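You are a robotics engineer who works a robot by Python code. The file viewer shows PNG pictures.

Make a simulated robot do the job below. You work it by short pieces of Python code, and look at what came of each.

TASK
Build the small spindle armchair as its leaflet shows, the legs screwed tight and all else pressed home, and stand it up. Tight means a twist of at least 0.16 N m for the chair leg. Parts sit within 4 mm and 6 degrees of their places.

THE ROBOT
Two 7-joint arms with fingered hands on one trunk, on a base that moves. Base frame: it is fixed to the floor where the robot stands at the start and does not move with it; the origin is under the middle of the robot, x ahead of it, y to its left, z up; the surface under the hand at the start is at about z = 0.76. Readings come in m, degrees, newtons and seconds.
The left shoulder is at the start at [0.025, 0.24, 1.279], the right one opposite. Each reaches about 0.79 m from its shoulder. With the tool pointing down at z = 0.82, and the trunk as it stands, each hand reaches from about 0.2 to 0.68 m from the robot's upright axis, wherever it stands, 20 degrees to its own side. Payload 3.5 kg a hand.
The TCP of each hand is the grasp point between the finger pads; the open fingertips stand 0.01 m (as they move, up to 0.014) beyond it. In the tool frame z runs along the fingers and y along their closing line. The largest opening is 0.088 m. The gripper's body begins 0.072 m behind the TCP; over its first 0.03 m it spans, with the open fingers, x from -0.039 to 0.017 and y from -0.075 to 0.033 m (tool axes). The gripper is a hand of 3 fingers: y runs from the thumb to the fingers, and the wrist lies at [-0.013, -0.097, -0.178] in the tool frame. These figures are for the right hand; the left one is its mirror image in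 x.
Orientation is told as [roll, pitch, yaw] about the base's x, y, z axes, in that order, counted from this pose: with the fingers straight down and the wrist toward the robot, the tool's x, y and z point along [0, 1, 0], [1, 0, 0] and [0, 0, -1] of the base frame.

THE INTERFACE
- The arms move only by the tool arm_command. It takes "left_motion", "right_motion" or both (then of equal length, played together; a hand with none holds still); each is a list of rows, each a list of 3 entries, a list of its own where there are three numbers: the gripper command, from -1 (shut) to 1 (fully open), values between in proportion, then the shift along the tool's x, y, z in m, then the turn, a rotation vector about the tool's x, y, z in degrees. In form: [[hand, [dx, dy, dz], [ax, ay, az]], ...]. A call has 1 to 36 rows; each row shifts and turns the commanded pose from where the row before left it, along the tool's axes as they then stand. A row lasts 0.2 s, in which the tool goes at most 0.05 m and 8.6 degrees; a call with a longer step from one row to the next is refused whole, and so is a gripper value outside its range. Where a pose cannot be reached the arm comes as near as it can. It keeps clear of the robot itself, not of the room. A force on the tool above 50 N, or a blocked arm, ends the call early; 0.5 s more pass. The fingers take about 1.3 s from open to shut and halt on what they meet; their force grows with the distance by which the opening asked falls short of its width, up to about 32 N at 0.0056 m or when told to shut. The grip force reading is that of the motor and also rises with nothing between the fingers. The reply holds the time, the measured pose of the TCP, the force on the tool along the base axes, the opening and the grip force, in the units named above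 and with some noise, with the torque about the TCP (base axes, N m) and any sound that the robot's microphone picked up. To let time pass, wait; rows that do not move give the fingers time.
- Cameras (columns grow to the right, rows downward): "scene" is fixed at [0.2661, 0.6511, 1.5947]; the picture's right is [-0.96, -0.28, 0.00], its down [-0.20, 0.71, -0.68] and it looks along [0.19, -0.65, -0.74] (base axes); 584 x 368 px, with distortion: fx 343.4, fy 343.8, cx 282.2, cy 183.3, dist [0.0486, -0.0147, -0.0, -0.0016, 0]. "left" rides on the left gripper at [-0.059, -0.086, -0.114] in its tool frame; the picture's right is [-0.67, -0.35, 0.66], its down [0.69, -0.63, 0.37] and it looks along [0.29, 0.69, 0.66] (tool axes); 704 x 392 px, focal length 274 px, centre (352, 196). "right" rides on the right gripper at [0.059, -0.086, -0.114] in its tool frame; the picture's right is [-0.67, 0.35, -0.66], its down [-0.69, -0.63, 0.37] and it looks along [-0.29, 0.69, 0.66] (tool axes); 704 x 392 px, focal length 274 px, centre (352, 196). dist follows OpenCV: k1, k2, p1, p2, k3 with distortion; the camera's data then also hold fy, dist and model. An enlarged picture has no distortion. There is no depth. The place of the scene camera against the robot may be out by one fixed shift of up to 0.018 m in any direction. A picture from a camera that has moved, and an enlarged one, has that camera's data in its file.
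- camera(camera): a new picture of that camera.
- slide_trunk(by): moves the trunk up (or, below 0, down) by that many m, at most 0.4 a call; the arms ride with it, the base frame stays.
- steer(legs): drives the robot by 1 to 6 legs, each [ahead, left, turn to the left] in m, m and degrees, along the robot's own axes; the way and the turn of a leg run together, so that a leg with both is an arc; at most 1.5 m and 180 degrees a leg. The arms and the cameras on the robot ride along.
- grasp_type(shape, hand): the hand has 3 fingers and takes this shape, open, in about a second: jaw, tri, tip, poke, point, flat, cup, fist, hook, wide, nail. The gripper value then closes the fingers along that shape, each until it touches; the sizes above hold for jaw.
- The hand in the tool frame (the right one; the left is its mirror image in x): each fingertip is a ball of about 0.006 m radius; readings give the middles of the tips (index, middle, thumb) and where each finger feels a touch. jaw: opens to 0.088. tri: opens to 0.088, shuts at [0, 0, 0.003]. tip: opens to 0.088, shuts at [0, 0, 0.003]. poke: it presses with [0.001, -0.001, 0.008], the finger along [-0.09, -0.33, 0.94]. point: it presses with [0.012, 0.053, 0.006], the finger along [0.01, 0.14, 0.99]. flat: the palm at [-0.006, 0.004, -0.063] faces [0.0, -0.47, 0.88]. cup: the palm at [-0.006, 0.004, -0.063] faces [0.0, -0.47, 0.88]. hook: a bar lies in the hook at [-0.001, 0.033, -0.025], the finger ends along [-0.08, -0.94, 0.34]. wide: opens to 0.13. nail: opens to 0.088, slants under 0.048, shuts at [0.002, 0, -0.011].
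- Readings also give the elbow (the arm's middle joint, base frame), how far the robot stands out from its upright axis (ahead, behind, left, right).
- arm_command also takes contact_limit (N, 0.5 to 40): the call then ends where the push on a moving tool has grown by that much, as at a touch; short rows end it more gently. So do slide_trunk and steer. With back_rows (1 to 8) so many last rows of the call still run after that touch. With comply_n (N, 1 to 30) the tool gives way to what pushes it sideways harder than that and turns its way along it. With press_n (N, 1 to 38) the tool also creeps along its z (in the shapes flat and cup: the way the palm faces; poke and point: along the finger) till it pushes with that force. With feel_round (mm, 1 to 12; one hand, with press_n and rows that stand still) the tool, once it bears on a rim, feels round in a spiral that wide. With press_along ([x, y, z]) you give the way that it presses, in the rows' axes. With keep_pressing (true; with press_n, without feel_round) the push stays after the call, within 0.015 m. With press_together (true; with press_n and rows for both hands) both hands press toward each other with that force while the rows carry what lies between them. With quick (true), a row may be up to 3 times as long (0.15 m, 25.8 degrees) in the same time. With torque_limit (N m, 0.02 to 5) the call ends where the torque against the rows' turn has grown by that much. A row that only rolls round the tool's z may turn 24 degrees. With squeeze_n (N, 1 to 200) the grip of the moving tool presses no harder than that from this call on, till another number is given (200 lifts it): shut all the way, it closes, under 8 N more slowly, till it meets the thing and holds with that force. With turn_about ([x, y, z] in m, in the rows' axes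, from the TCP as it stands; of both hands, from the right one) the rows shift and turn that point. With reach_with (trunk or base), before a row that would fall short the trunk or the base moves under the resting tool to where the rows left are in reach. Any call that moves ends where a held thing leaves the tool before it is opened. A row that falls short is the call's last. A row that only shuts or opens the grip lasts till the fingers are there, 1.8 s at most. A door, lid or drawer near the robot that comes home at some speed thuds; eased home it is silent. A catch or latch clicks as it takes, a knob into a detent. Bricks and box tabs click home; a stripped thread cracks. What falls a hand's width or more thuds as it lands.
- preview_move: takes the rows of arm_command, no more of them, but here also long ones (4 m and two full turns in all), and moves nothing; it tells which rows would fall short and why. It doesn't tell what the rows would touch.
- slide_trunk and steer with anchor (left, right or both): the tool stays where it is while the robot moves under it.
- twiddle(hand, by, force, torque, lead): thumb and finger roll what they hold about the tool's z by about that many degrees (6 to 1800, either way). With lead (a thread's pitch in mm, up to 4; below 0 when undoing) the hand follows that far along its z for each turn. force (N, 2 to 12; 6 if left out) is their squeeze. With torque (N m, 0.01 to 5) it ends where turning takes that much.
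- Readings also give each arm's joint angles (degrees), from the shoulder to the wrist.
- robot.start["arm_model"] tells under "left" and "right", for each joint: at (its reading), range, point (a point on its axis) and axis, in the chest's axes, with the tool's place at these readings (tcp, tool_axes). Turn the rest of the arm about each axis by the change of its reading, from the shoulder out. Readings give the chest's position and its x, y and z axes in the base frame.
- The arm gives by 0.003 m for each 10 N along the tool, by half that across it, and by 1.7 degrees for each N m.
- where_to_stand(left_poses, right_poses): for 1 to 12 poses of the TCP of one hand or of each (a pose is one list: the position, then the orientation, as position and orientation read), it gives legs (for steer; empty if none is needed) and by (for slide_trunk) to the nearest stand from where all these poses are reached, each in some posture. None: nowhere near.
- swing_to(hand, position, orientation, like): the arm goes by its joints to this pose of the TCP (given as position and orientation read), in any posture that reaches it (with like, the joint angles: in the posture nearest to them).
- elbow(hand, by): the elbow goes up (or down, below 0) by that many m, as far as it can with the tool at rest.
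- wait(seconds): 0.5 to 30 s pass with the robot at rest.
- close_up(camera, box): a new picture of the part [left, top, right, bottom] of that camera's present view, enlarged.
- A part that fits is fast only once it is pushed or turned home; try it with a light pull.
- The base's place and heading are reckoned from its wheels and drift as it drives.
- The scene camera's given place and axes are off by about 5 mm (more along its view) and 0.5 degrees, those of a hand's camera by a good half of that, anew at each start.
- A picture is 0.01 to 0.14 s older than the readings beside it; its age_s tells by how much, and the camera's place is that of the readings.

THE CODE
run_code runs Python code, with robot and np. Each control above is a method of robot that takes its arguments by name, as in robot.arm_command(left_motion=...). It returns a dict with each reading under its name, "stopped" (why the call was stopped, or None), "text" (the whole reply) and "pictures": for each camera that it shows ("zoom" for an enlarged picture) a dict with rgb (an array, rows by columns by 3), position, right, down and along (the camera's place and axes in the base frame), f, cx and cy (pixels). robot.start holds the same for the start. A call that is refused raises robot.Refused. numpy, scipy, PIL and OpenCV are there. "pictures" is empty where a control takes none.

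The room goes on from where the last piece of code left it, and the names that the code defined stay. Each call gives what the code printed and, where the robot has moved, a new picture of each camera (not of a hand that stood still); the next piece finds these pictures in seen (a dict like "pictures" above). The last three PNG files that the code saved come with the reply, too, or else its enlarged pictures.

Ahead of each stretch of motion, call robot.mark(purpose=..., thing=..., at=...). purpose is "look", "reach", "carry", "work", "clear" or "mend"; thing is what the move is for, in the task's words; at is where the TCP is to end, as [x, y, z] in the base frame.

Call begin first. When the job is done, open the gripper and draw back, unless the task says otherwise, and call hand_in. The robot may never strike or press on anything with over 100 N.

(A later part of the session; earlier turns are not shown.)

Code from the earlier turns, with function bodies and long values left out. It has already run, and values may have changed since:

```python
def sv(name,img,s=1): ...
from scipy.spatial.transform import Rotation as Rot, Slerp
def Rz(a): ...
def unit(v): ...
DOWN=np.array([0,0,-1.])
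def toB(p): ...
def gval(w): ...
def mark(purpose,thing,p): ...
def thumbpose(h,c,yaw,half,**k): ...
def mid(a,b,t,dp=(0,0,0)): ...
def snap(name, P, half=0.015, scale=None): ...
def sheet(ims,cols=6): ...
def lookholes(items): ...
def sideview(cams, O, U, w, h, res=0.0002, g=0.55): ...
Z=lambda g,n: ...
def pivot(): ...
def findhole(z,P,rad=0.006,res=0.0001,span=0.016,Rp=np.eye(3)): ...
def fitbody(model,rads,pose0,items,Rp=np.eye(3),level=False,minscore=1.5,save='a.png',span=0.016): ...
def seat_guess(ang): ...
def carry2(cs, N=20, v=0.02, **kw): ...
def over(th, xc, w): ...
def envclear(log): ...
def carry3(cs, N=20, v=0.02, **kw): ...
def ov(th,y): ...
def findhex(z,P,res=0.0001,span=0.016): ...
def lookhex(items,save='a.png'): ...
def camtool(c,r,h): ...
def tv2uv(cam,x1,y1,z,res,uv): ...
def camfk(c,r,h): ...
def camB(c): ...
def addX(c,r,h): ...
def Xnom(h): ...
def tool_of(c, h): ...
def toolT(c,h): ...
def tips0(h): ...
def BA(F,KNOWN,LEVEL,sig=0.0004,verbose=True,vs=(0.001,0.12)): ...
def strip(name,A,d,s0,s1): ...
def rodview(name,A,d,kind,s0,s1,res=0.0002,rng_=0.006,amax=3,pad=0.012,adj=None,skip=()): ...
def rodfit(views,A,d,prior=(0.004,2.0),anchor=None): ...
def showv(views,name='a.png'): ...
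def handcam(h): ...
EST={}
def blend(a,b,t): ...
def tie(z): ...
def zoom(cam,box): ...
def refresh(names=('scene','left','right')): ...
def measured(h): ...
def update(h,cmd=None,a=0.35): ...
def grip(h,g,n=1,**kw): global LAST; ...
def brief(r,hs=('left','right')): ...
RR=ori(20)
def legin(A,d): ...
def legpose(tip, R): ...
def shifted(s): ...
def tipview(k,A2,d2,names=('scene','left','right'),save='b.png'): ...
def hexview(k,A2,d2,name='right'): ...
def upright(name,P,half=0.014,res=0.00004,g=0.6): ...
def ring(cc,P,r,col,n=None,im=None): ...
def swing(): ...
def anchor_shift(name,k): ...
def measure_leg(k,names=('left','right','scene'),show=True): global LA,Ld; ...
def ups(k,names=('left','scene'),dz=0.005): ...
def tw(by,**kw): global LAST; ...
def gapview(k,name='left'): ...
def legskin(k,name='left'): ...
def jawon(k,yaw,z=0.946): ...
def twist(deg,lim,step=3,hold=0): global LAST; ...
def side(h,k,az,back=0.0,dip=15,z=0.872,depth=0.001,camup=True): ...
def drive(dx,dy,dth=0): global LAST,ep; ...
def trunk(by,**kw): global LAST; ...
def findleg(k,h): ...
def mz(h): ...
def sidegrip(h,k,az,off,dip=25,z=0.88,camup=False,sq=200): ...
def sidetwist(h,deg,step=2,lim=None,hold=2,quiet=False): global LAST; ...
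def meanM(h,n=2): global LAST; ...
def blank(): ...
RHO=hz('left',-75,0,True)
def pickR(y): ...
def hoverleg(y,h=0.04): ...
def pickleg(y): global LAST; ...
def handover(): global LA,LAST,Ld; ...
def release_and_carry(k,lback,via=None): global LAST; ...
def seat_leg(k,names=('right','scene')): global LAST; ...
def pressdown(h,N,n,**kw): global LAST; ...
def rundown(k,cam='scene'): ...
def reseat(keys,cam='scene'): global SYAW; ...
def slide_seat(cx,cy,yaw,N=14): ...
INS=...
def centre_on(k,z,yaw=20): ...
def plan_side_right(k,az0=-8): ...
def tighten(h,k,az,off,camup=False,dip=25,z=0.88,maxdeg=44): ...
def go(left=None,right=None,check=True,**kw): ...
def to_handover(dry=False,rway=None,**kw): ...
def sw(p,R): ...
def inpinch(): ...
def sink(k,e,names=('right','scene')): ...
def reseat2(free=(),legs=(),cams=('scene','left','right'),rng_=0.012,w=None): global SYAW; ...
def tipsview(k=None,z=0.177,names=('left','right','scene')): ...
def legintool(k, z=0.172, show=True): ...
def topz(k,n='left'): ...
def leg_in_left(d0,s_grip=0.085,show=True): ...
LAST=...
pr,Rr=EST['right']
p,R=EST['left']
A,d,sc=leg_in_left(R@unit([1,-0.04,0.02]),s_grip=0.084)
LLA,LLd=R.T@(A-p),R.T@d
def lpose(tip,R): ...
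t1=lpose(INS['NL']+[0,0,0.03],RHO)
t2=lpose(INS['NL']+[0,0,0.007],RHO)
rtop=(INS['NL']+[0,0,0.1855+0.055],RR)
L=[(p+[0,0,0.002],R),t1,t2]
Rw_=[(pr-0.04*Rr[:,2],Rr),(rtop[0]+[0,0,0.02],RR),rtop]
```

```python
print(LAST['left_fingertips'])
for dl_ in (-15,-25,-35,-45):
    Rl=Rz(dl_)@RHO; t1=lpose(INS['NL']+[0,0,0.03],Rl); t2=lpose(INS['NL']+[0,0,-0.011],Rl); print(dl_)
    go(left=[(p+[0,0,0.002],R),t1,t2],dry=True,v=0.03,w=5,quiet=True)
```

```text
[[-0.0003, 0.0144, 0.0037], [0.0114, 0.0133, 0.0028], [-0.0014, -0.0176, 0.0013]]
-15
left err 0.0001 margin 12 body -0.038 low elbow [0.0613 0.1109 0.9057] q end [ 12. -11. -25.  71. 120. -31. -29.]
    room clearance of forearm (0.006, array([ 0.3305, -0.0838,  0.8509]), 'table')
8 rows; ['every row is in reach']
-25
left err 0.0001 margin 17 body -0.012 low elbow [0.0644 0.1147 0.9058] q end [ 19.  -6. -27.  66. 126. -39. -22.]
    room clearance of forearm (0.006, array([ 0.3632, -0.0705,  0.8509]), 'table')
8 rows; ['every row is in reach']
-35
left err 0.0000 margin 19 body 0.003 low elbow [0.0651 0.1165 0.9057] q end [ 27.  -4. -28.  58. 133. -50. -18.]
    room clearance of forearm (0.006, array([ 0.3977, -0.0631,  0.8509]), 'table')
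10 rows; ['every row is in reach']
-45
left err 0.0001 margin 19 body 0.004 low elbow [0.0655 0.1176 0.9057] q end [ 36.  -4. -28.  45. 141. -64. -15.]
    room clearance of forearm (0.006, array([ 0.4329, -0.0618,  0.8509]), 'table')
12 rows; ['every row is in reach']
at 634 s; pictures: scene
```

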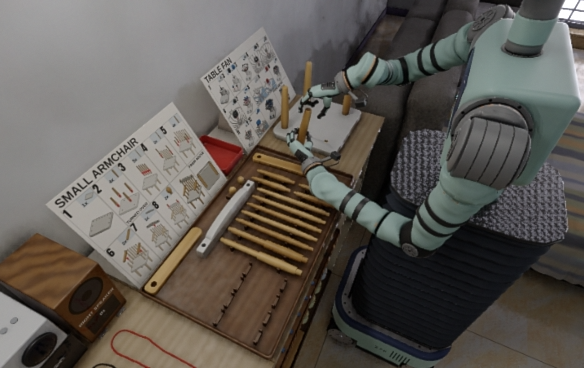

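```python
Rl=Rz(-30)@RHO; t1=lpose(INS['NL']+[0,0,0.03],Rl); t2=lpose(INS['NL']+[0,0,0.012],Rl)
rtop=(INS['NL']+[0,0,0.1855+0.06],RR)
L=[(p+[0,0,0.001],R),t1,t2]; Rw_=[(pr-0.045*Rr[:,2],Rr),(rtop[0]+[0,0,0.018],RR),rtop]
go(left=L,right=Rw_,dry=True,v=0.025,w=4.5,quiet=True)
mark('carry','chair leg',t2[0]); go(left=L,right=Rw_,v=0.025,w=4.5,hold=2,squeeze_n=13); print(LAST['left_fingertips'])
def measure_left(k,am=8):
    global LLA,LLd
    refresh(); p,R=EST['left']; A=p+R@LLA; d=R@LLd
    for am_,rg,pri in ((am,0.008,(0.02,20)),(2,0.004,(0.004,3))):
        vs=[rodview('left',A,d,'leg',0.003,0.065,amax=am_,rng_=rg),rodview('right',A,d,'leg',0.012,0.17,skip=[(0.07,0.11)],amax=am_,rng_=rg),rodview('scene',A,d,'leg',0.005,0.168,skip=[(0.06,0.12)],amax=am_,rng_=rg)]
        ok=[v for v in vs if v and v['score']>3.5]; A,d=rodfit(ok,A,d,prior=pri)
    showv([v for v in vs if v],'a.png'); LLA,LLd=R.T@(A-p),R.T@d
    print('tilt',np.round(np.degrees(d[:2]),1),'tip - hole mm',np.round((A+0.1855*d-INS[k])*1000,1),'in hand',LLA,LLd,[round(float(v['score']),1) for v in vs if v],'res',[round(float(((A+0.1855*d-v['C'])@v['N'])*1000),1) for v in ok]); return A,d
A,d=measure_left('NL',12); sv('b.png',np.hstack([gapview('NL',n) for n in ('scene','left','right')]))
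```

```text
left err 0.0000 margin 20 body -0.000 low elbow [0.0585 0.1105 0.9056] q end [ 23.  -2. -31.  69. 126. -39. -15.]
    room clearance of forearm (0.029, array([ 0.3803, -0.0661,  0.8739]), 'table')
right err 0.0002 margin 10 body 0.139 low elbow [ 0.2526 -0.4432  1.011 ] q end [  41.   44.  -22.  132.   89. -123.   82.]
    room clearance of forearm (0.151, array([ 0.2328, -0.5233,  1.0512]), 'sofa')
11 rows; ['every row is in reach']
t 637.7 stopped: None | trunk [-0.284, 0.17]
  left T [ 0.4242 -0.2628  0.9027] rpy [-90.5  -8.9 -14.9] F [ 0.3  0.6 -0.5] mean [ 0.14 -0.21 -0.71] M [-0.03  0.01  0.01] w 0.02 grip 13.4 q [24, -1, -33, 69, 129, -38, -17]
     touch [[-0.006, 0.0119, 0.0027], [0.0088, 0.0124, 0.0022], [0.0002, -0.0139, 0.0018]]
  right T [ 0.4218 -0.2617  1.0346] rpy [-0.1 -0.3 19.9] F [ 0.5 -0.3  0.7] mean [0.09 0.12 0.05] M [-0.01 -0.   -0.02] w 0.0451 grip 0.1 q [41, 45, -22, 133, 89, -124, 84]
   off target left [-0.5 -1.1  1. ] mm [-0.1 -0.   0.1] elbow [0.1506 0.0987 0.9319]
   off target right [-1.   1.8  0.9] mm [-0.1 -0.3 -0.1] elbow [ 0.2303 -0.5224  1.0546]
[[-0.0054, 0.0155, 0.0029], [0.0086, 0.0157, 0.0042], [-0.0014, -0.0176, 0.0013]]
tilt [ 6.7 -1.5] tip - hole mm [12.4 -3.9 13.2] in hand [-0.0841  0.0023  0.0041] [ 0.9993 -0.0352 -0.0119] [7.9, 5.9, 5.3] res [-0.2, 0.0, 0.1]
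at 638 s; pictures: scene, right, left, a.png, b.png
```

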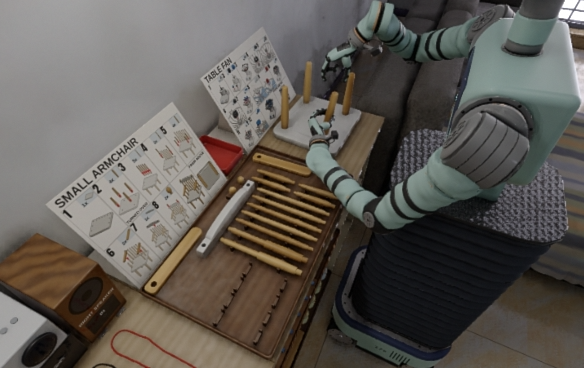

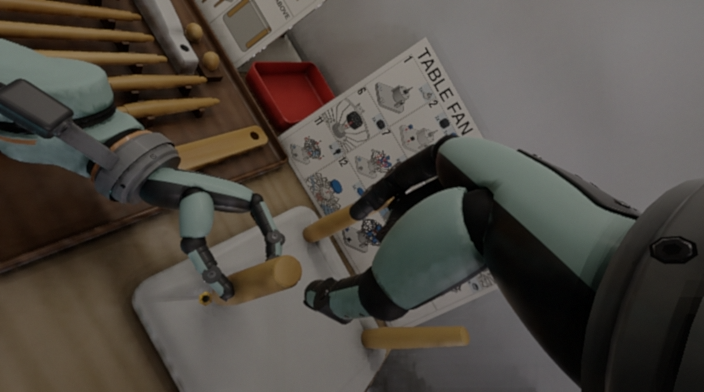

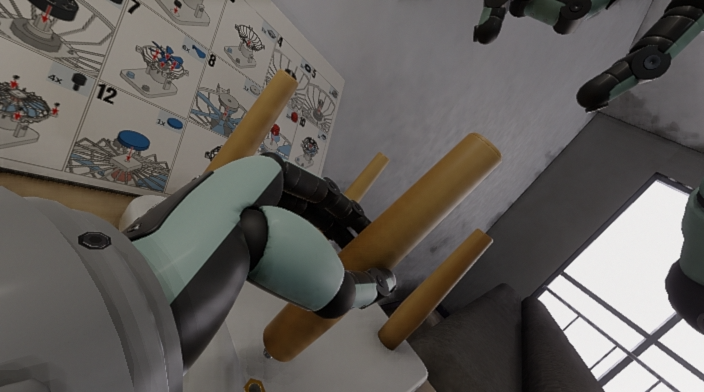

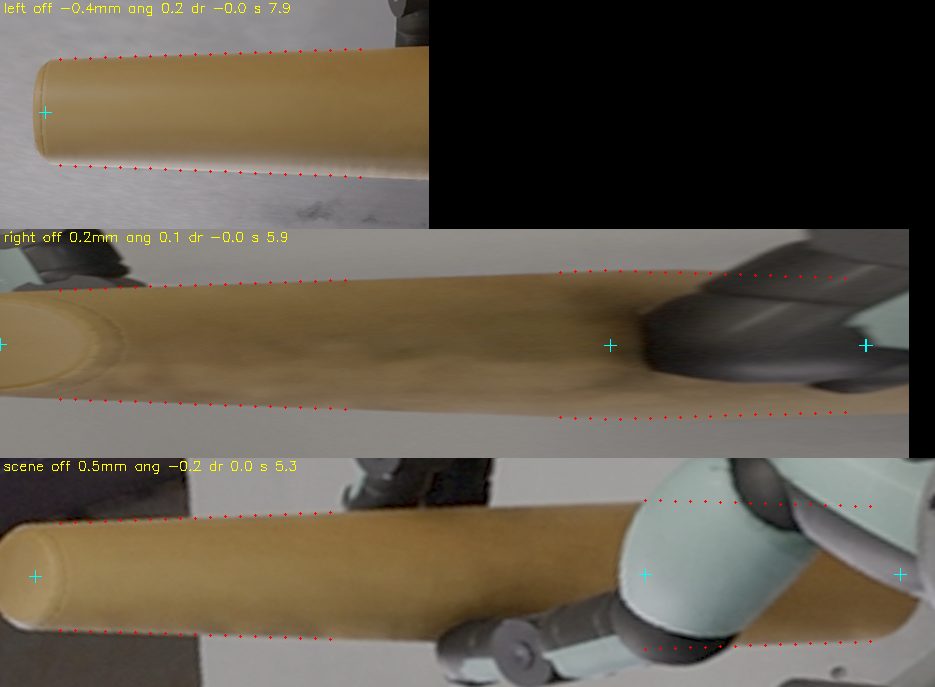

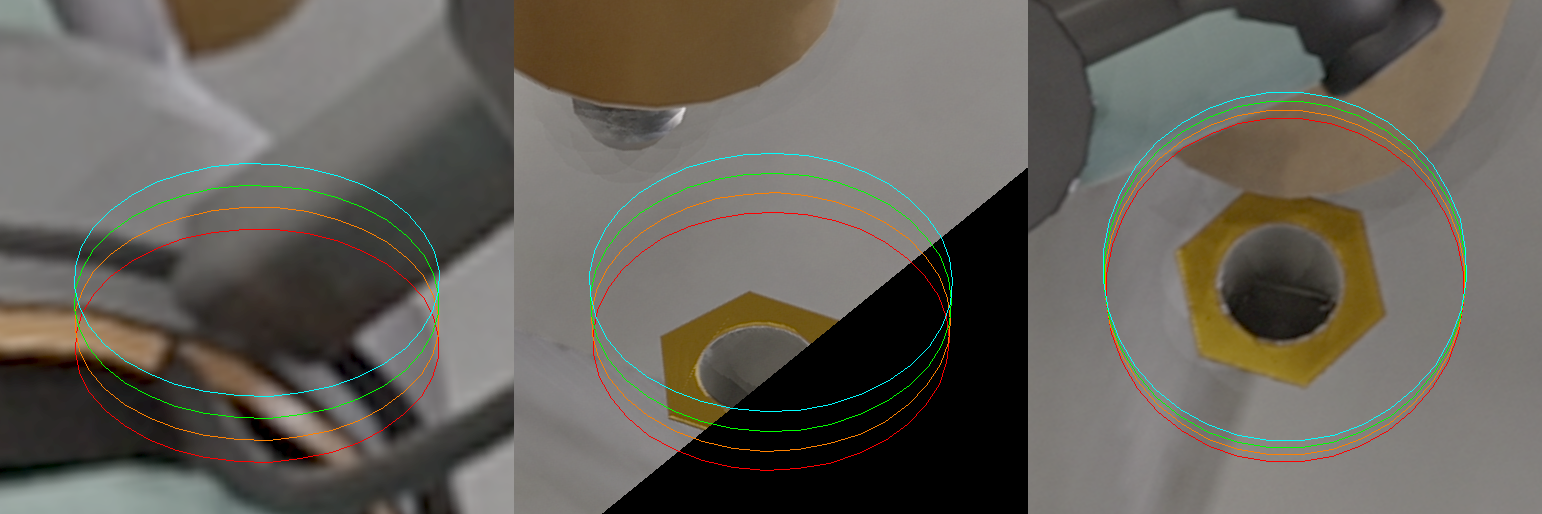

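```python
t=lpose(INS['NL']+[0,0,0.004],EST['left'][1]); go(left=[t],v=0.006,w=2.5,hold=1,quiet=True); print(LAST['left_fingertips'])
A,d=measure_left('NL',4); sv('b.png',np.hstack([gapview('NL',n) for n in ('scene','left','right')]))
```

```text
[[-0.0054, 0.0155, 0.0029], [0.0086, 0.0157, 0.0042], [-0.0014, -0.0176, 0.0013]]
tilt [ 0.1 -0. ] tip - hole mm [0.6 0.2 3.8] in hand [-0.0841  0.0023  0.0039] [ 0.9993 -0.0361 -0.0099] [7.7, 5.7, 5.0] res [-0.3, 0.0, 0.1]
at 639 s; pictures: scene, left, a.png, b.png
```

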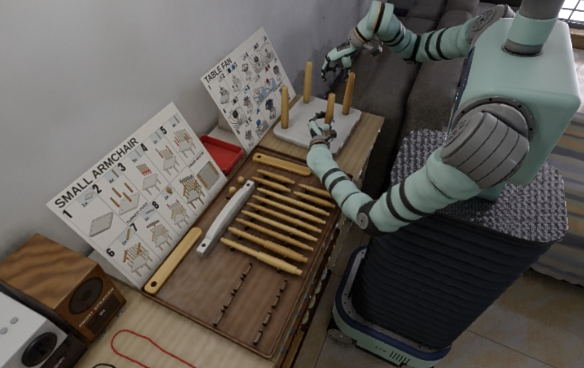

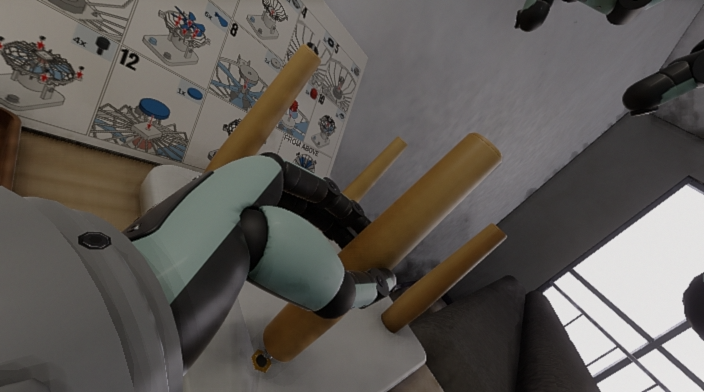

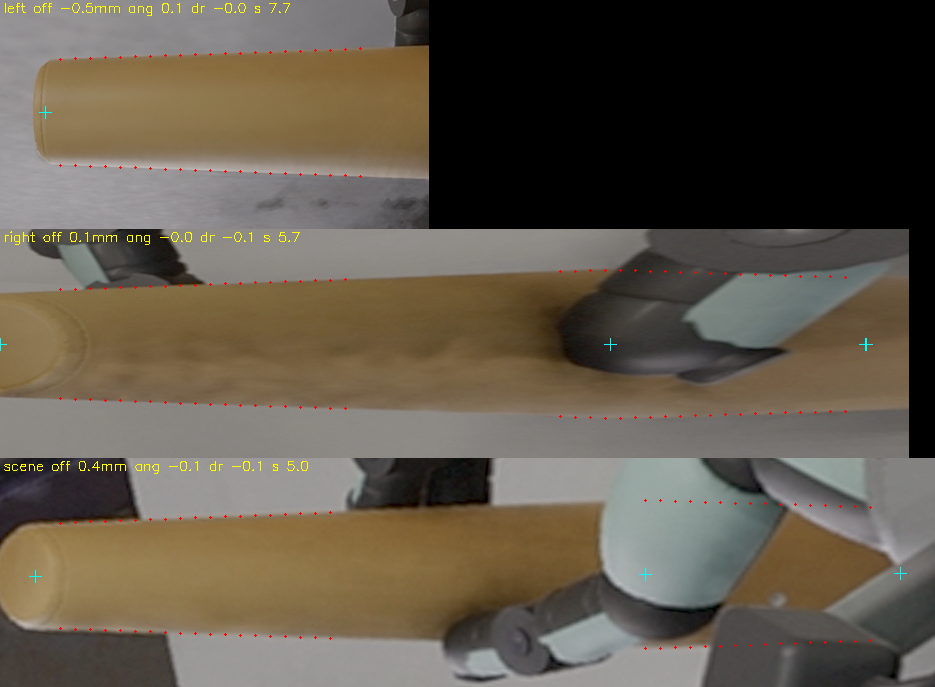

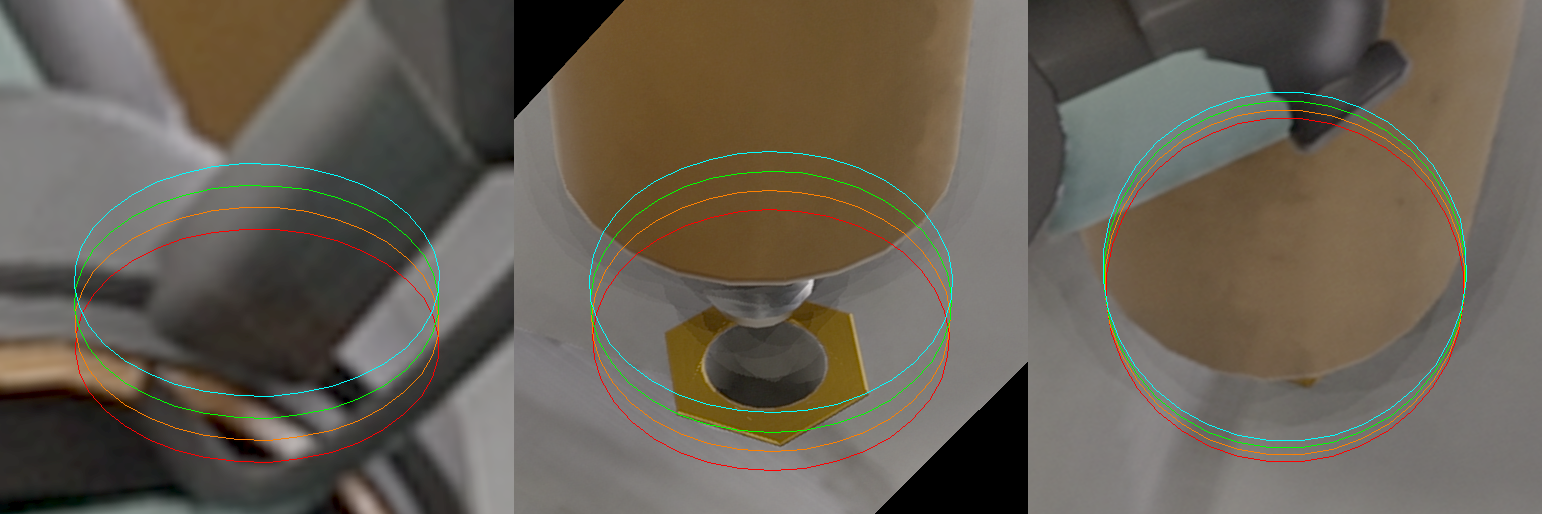

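```python
p,R=EST['left']; z0=p[2]; mark('work','chair leg',p+[0,0,-0.015])
go(left=[(p+[-0.0005,-0.0002,-0.006],R)],v=0.003,hold=6,press_n=3.5,press_along=[float(x) for x in R.T@DOWN]); print('sank',z0-EST['left'][0][2],LAST['left_fingertips'])
A,d=measure_left('NL',4); sv('b.png',np.hstack([gapview('NL',n) for n in ('scene','left','right')]))
```

```text
t 641.3 stopped: None | trunk [-0.284, 0.17]
  left T [ 0.4241 -0.2611  0.8775] rpy [-90.4  -2.2 -14.7] F [ 0.4  0.3 -0.5] mean [-0.04  0.11 -0.88] M [-0.03  0.04 -0.03] w 0.02 grip 12.8 q [25, 0, -36, 66, 130, -35, -13]
     touch [[-0.0062, 0.0122, 0.0032], [0.0085, 0.012, 0.0031], [-0.0004, -0.0144, 0.0019]]
   off target left [  0.   -0.2 -10.1] mm [ 0.1 -0.1  0.2] elbow [0.1568 0.1056 0.9315]
sank 0.01611717030690185 [[-0.0054, 0.0155, 0.0029], [0.0086, 0.0157, 0.0042], [-0.0014, -0.0176, 0.0013]]
tilt [ 0.1 -0.2] tip - hole mm [  0.1  -0.3 -12.3] in hand [-0.0841  0.0025  0.0032] [ 0.9993 -0.0373 -0.0046] [7.7, 5.9, 5.0] res [-0.2, 0.0, 0.0]
at 641 s; pictures: scene, left, a.png, b.png
```

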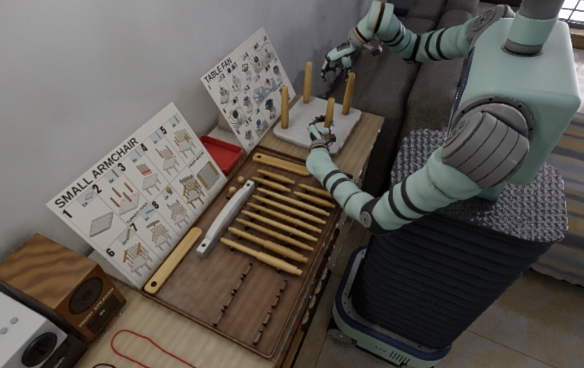

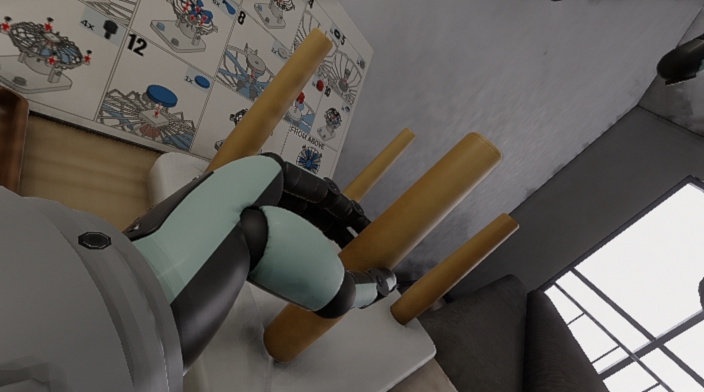

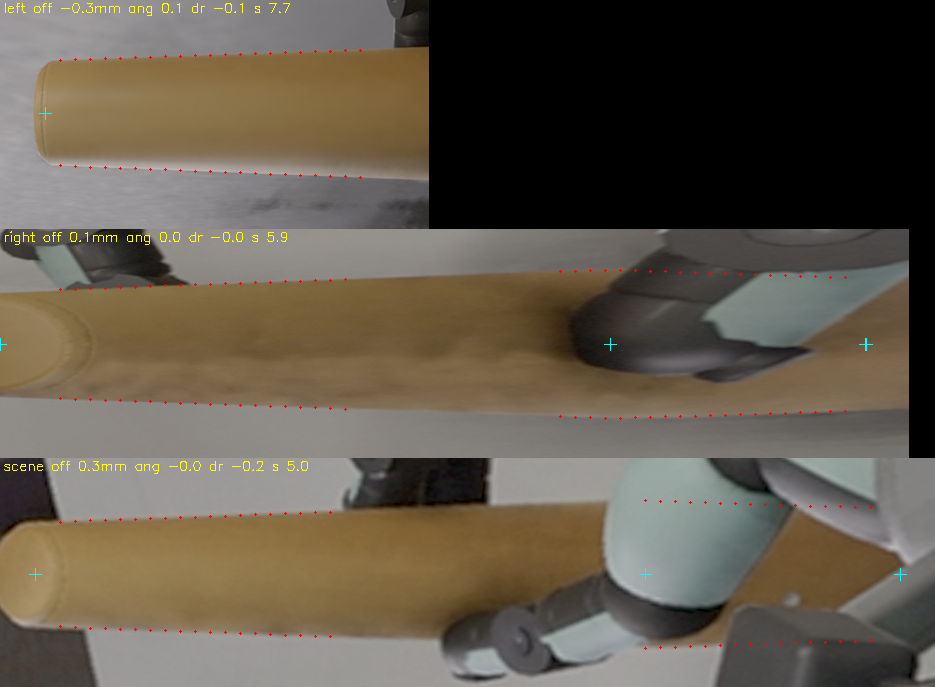

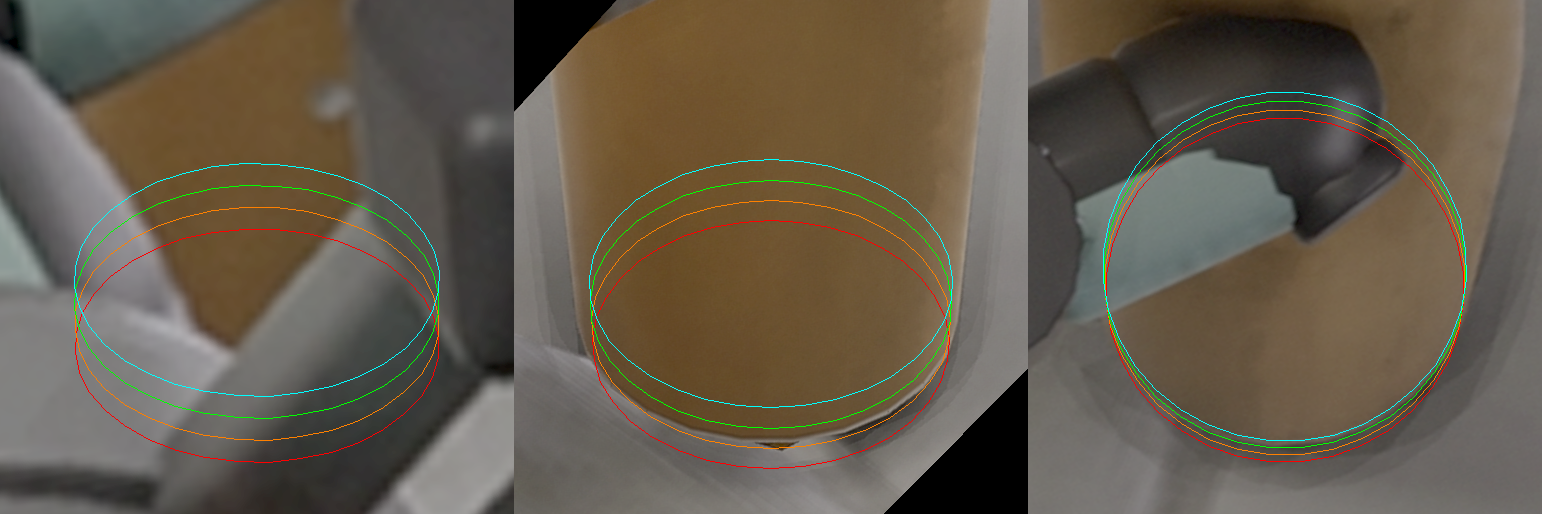

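```python
pressdown('left',3.5,4); print(LAST['left_fingertips']); refresh(); sv('b.png',np.hstack([gapview('NL',n) for n in ('left','right')]))
```

```text
t 642.5 stopped: None | trunk [-0.284, 0.17]
  left T [ 0.4248 -0.2605  0.8767] rpy [-90.5  -2.2 -14.7] F [1.5 1.8 2.9] mean [ 0.69 -0.67  1.52] M [-0.02 -0.04  0.03] w 0.02 grip 13.1 q [25, 0, -36, 66, 130, -35, -14]
     touch [[-0.0055, 0.0121, 0.0031], [0.0085, 0.0117, 0.003], [-0.0012, -0.0147, 0.0028]]
   went mm [ 0.1  0.3 -1.2]
[[-0.0054, 0.0155, 0.0029], [0.0086, 0.0157, 0.0042], [-0.0014, -0.0176, 0.0013]]
at 643 s; pictures: scene, b.png
```

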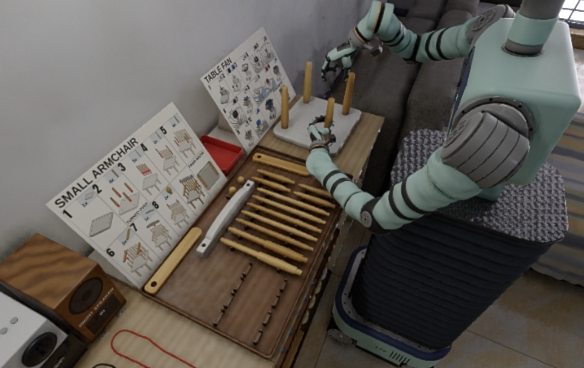

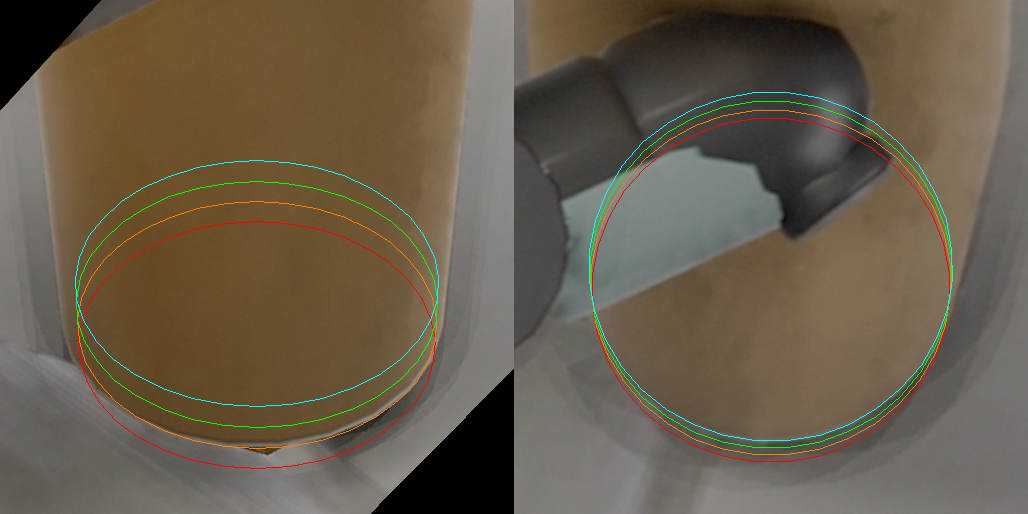

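```python
A,d=measure_left('NL',2); top=A+0.012*d; t=np.r_[top[:2],0.954]-RR@np.array([0.0012,0.0,0]); print(A,t)
mark('reach','chair leg',t); go(right=[(t+[0,0,0.03],RR),(t,RR)],gr=gval(0.034),v=0.02)
def legintool(k,z=0.172,show=True,skip=()):
    refresh(); p,R=EST['right']; A=INS[k]+[0,0,z]; out={}
    for n in ('left','right','scene'):
        v=rodview(n,A,DOWN,'leg',0.025 if n!='right' else 0.035,0.16 if n!='left' or not skip else 0.065,amax=2.5,skip=skip)
        if v: N=R.T@v['N']; C=R.T@(v['C']-p); c=(C[0]*N[0]+C[1]*N[1]+(C[2]-0.003)*N[2]); out[n]=(N[:2],c); print(n,np.round(N[:2],2),round(c*1000,1),'tilt',round(np.degrees(v['b']),1),'score',round(v['score'],1))
    M=np.array([out['right'][0],out['scene'][0]]); xy=np.linalg.solve(M,[out['right'][1],out['scene'][1]]); print('leg in tool (right+scene)',np.round(xy*1000,1))
    if show: tipsview(k,z=z+0.002)
    return xy
legintool('NL',skip=[(0.065,0.12)])
```

```text
tilt [ 0.  -0.1] tip - hole mm [  0.2  -0.2 -13.5] in hand [-0.0841  0.0027  0.0038] [ 0.9992 -0.0382 -0.0076] [7.7, 5.8, 5.0] res [-0.2, 0.0, 0.1]
[ 0.4229 -0.2637  0.9609] [ 0.4233 -0.2649  0.954 ]
t 644.1 stopped: None | trunk [-0.284, 0.17]
  right T [ 0.4213 -0.2649  0.9544] rpy [-0.1 -0.1 19.8] F [-0.6 -0.1  0.3] M [ 0.01 -0.01  0.02] w 0.0345 grip 0.0 q [28, 39, -24, 129, 69, -111, 68]
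   off target right [-1.2  0.7  1.4] mm [-0.1 -0.1 -0.1] elbow [ 0.1832 -0.5136  0.9977]
left [0. 1.] 0.7 tilt 0.2 score 7.7
right [0.83 0.56] 1.6 tilt 0.2 score 5.3
scene [-0.07  1.  ] -0.4 tilt -0.1 score 4.8
leg in tool (right+scene) [ 2.1 -0.3]
leg in tool [0.6 0.1 3.6]
at 644 s; pictures: scene, right, a.png, b.png
```

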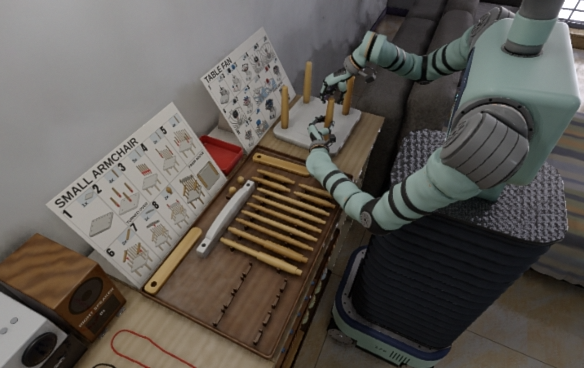

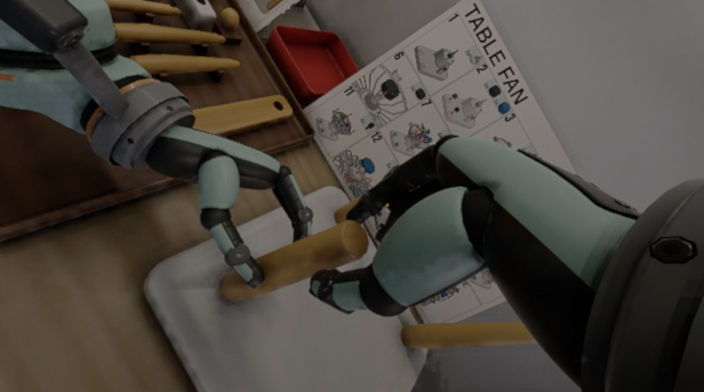

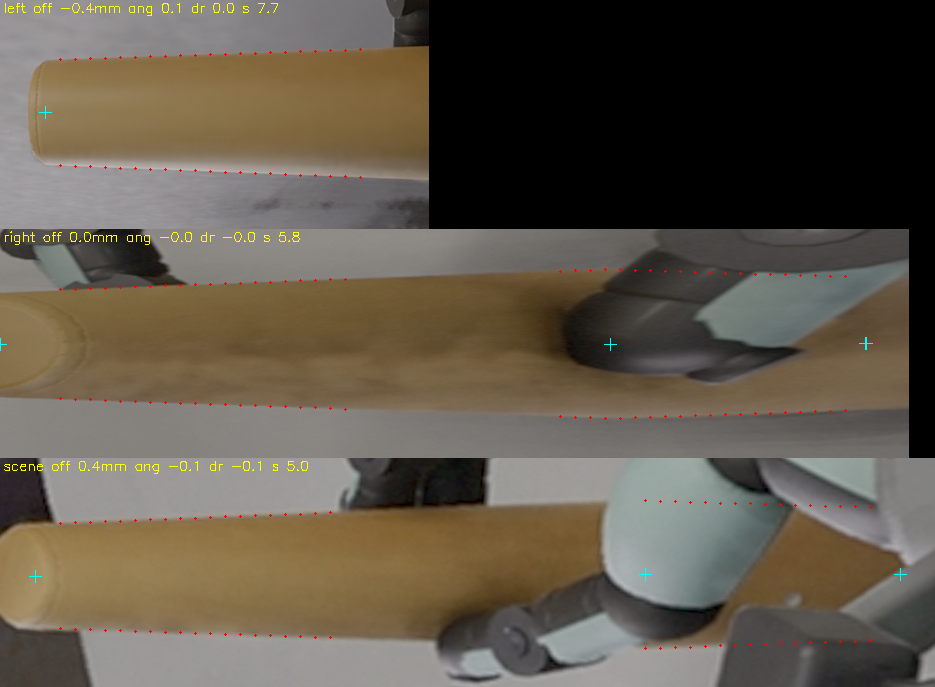

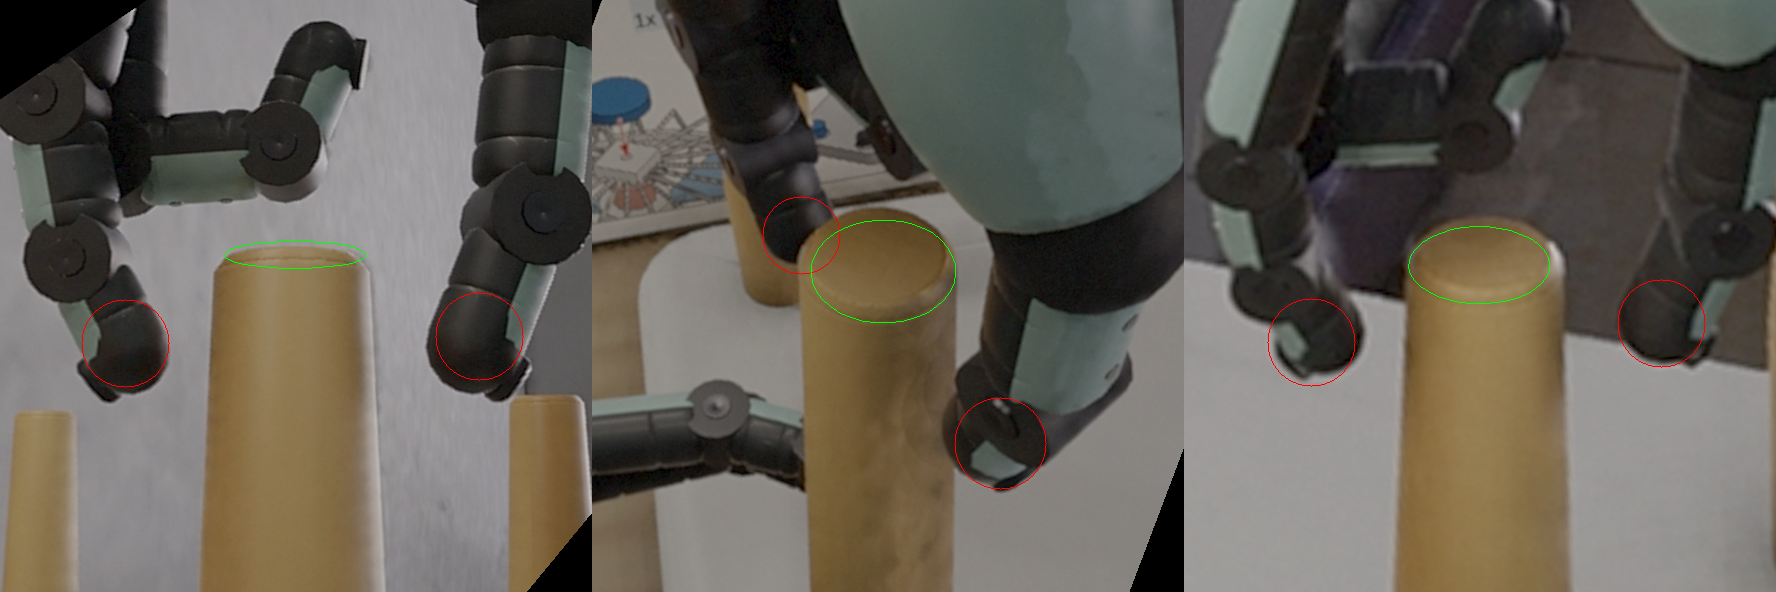

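```python
p,R=EST['right']; mark('work','chair leg',p+0.001*R[:,0])
go(right=[(p+0.001*R[:,0],R)],left=[EST['left']],gl=gval(0.038),gr=gval(0.03),v=0.004,hold=3,quiet=True); print(LAST['left_fingertips'],LAST.get('left_touch'))
legintool('NL',skip=[(0.065,0.12)])
```

```text
[[-0.0054, 0.0255, 0.0043], [0.0094, 0.0249, 0.0048], [-0.001, -0.0257, 0.0027]] None
left [0.01 1.  ] 1.1 tilt 0.2 score 7.8
right [0.83 0.56] 0.8 tilt 0.1 score 5.3
scene [-0.06  1.  ] -0.1 tilt 0.0 score 4.6
leg in tool (right+scene) [1. 0.]
leg in tool [-0.4  0.2  3.9]
at 646 s; pictures: scene, right, left, b.png
```

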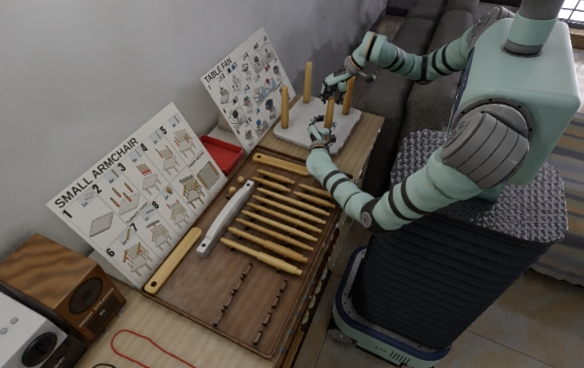

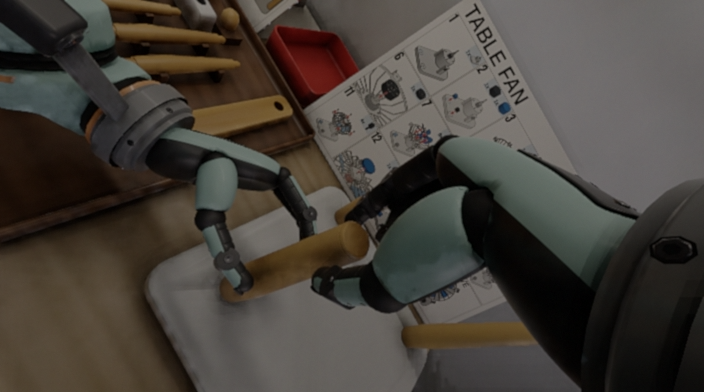

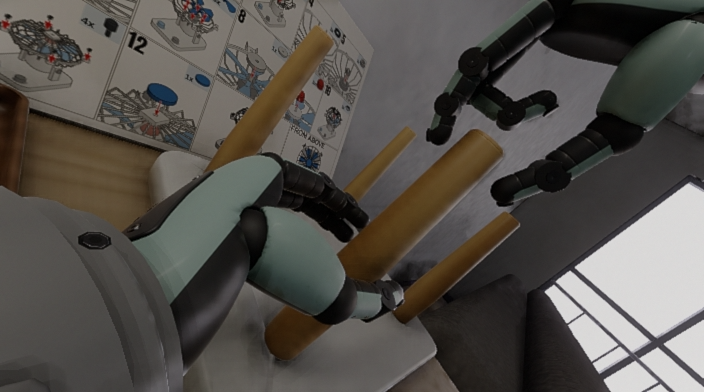

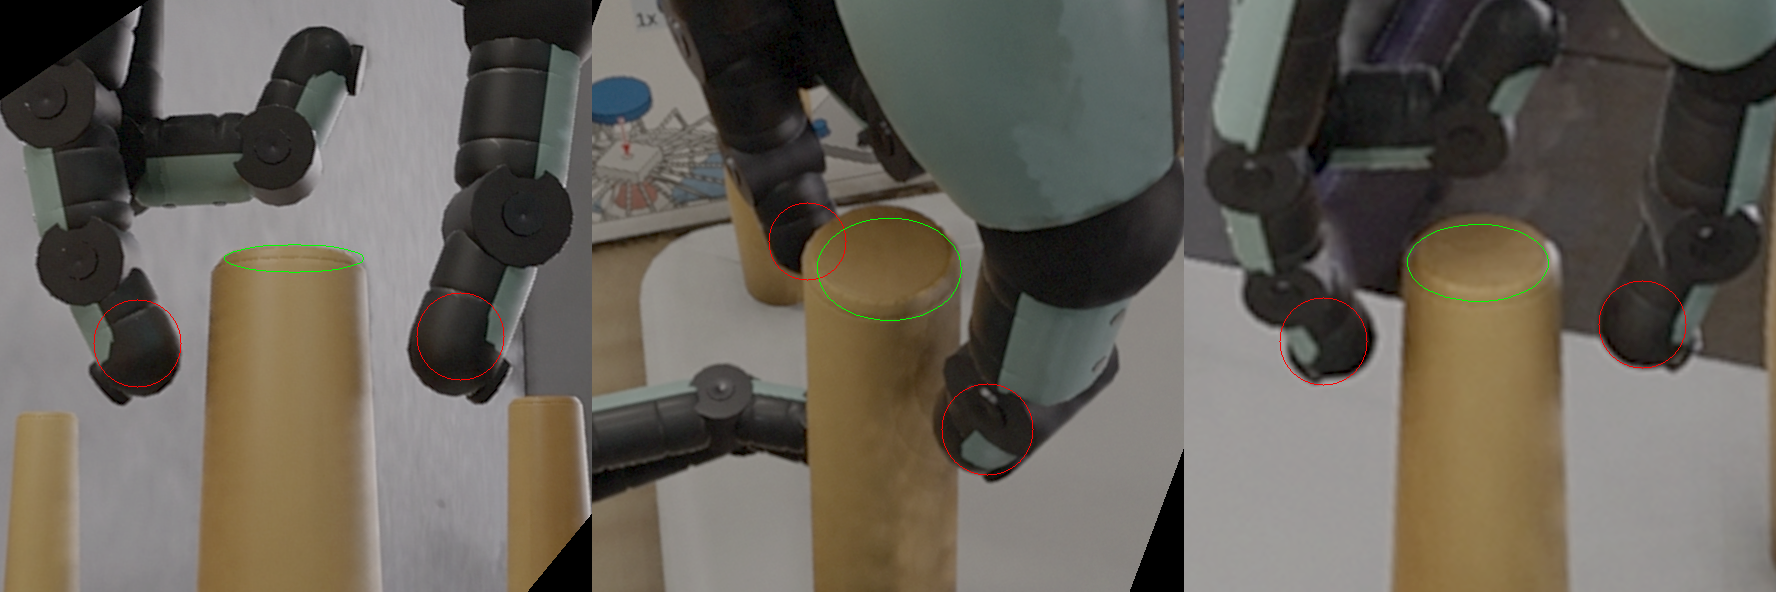

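```python
def topz(k,n='left'):
    cc=upright(n,INS[k]+[0,0,0.171],half=0.018,res=0.00007)
    for g_,col in ((0.168,(255,0,0)),(0.170,(255,128,0)),(0.172,(0,255,0)),(0.174,(0,255,255))): ring(cc,INS[k]+[0,0,g_],0.0095,col)
    return cc['rgb']
t0=topz('NL'); tw(720,lead=1.5,force=9); ROLLED=LAST['fingers rolled']; legintool('NL',skip=[(0.065,0.12)],show=False)
t1=topz('NL'); sv('b.png',np.vstack([np.hstack([t0,t1,topz('NR')]),np.hstack([gapview('NL'),gapview('NR'),gapview('FR')])]))
```

```text
t 683.8 stopped: None | trunk [-0.284, 0.17]
  right T [ 0.4209 -0.2649  0.951 ] rpy [-0.1 -0.1 19.8] F [ 0.3 -0.1 -0.4] mean [ 1.01  0.03 -0.24] M [ 0.01  0.01 -0.02] w 0.0235 grip 0.1 q [27, 39, -24, 129, 68, -110, 68]
  + fingers rolled 725.0
  + strokes 18
     tips [[0.0069, 0.0181, 0.0035], [-0.0064, -0.002, -0.043], [-0.0068, -0.0165, 0.0018]]
left [0.01 1.  ] 1.9 tilt 0.2 score 7.7
right [0.83 0.55] 1.5 tilt 0.3 score 5.7
scene [-0.06  1.  ] 0.8 tilt 0.2 score 4.6
leg in tool (right+scene) [1.1 0.9]
at 684 s; pictures: scene, right, b.png
```

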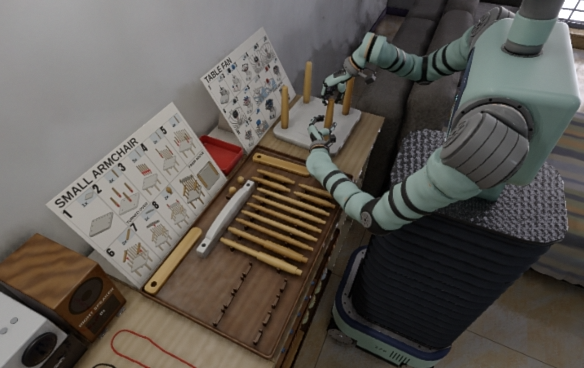

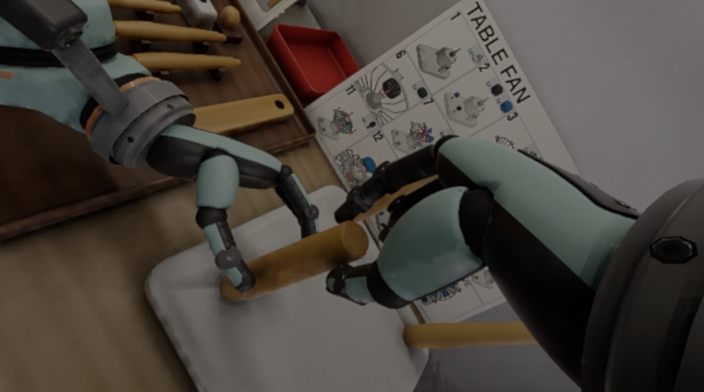

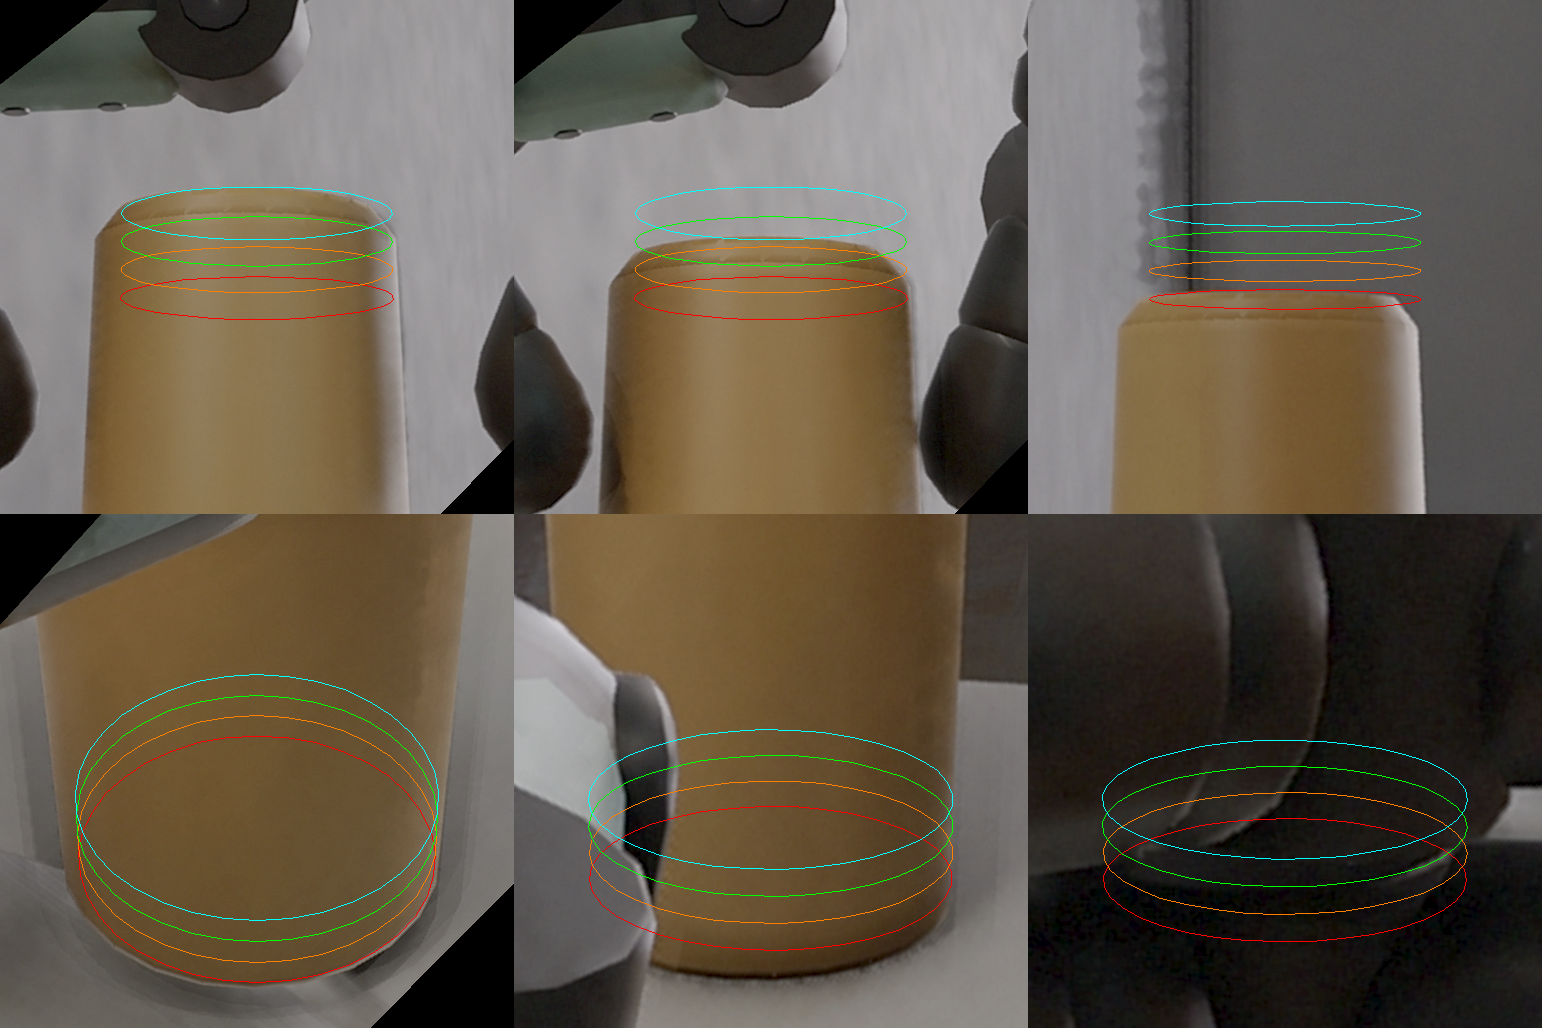

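```python
tw(530,lead=1.5,force=9); ROLLED+=LAST['fingers rolled']; legintool('NL',skip=[(0.065,0.12)],show=False)
t2=topz('NL'); sv('b.png',np.vstack([np.hstack([t1,t2,topz('NR')]),np.hstack([gapview('NL'),gapview('NR'),topz('FL')])]))
```

```text
t 714.4 stopped: None | trunk [-0.284, 0.17]
  right T [ 0.4217 -0.2632  0.9487] rpy [-0.1 -0.1 19.8] F [ 0.2 -0.7  0.6] mean [-0.19 -0.44  0.06] M [ 0.01  0.02 -0.01] w 0.0222 grip 0.1 q [27, 39, -24, 129, 68, -110, 67]
  + fingers rolled 537.0
  + strokes 14
     tips [[0.0053, 0.0188, 0.0041], [-0.0072, -0.0024, -0.041], [-0.0071, -0.0163, 0.002]]
left [0. 1.] 1.0 tilt 0.2 score 7.7
right [0.83 0.55] 1.3 tilt 0.5 score 5.4
scene [-0.07  1.  ] 0.3 tilt -0.1 score 4.6
leg in tool (right+scene) [1.2 0.4]
at 714 s; pictures: scene, b.png
```

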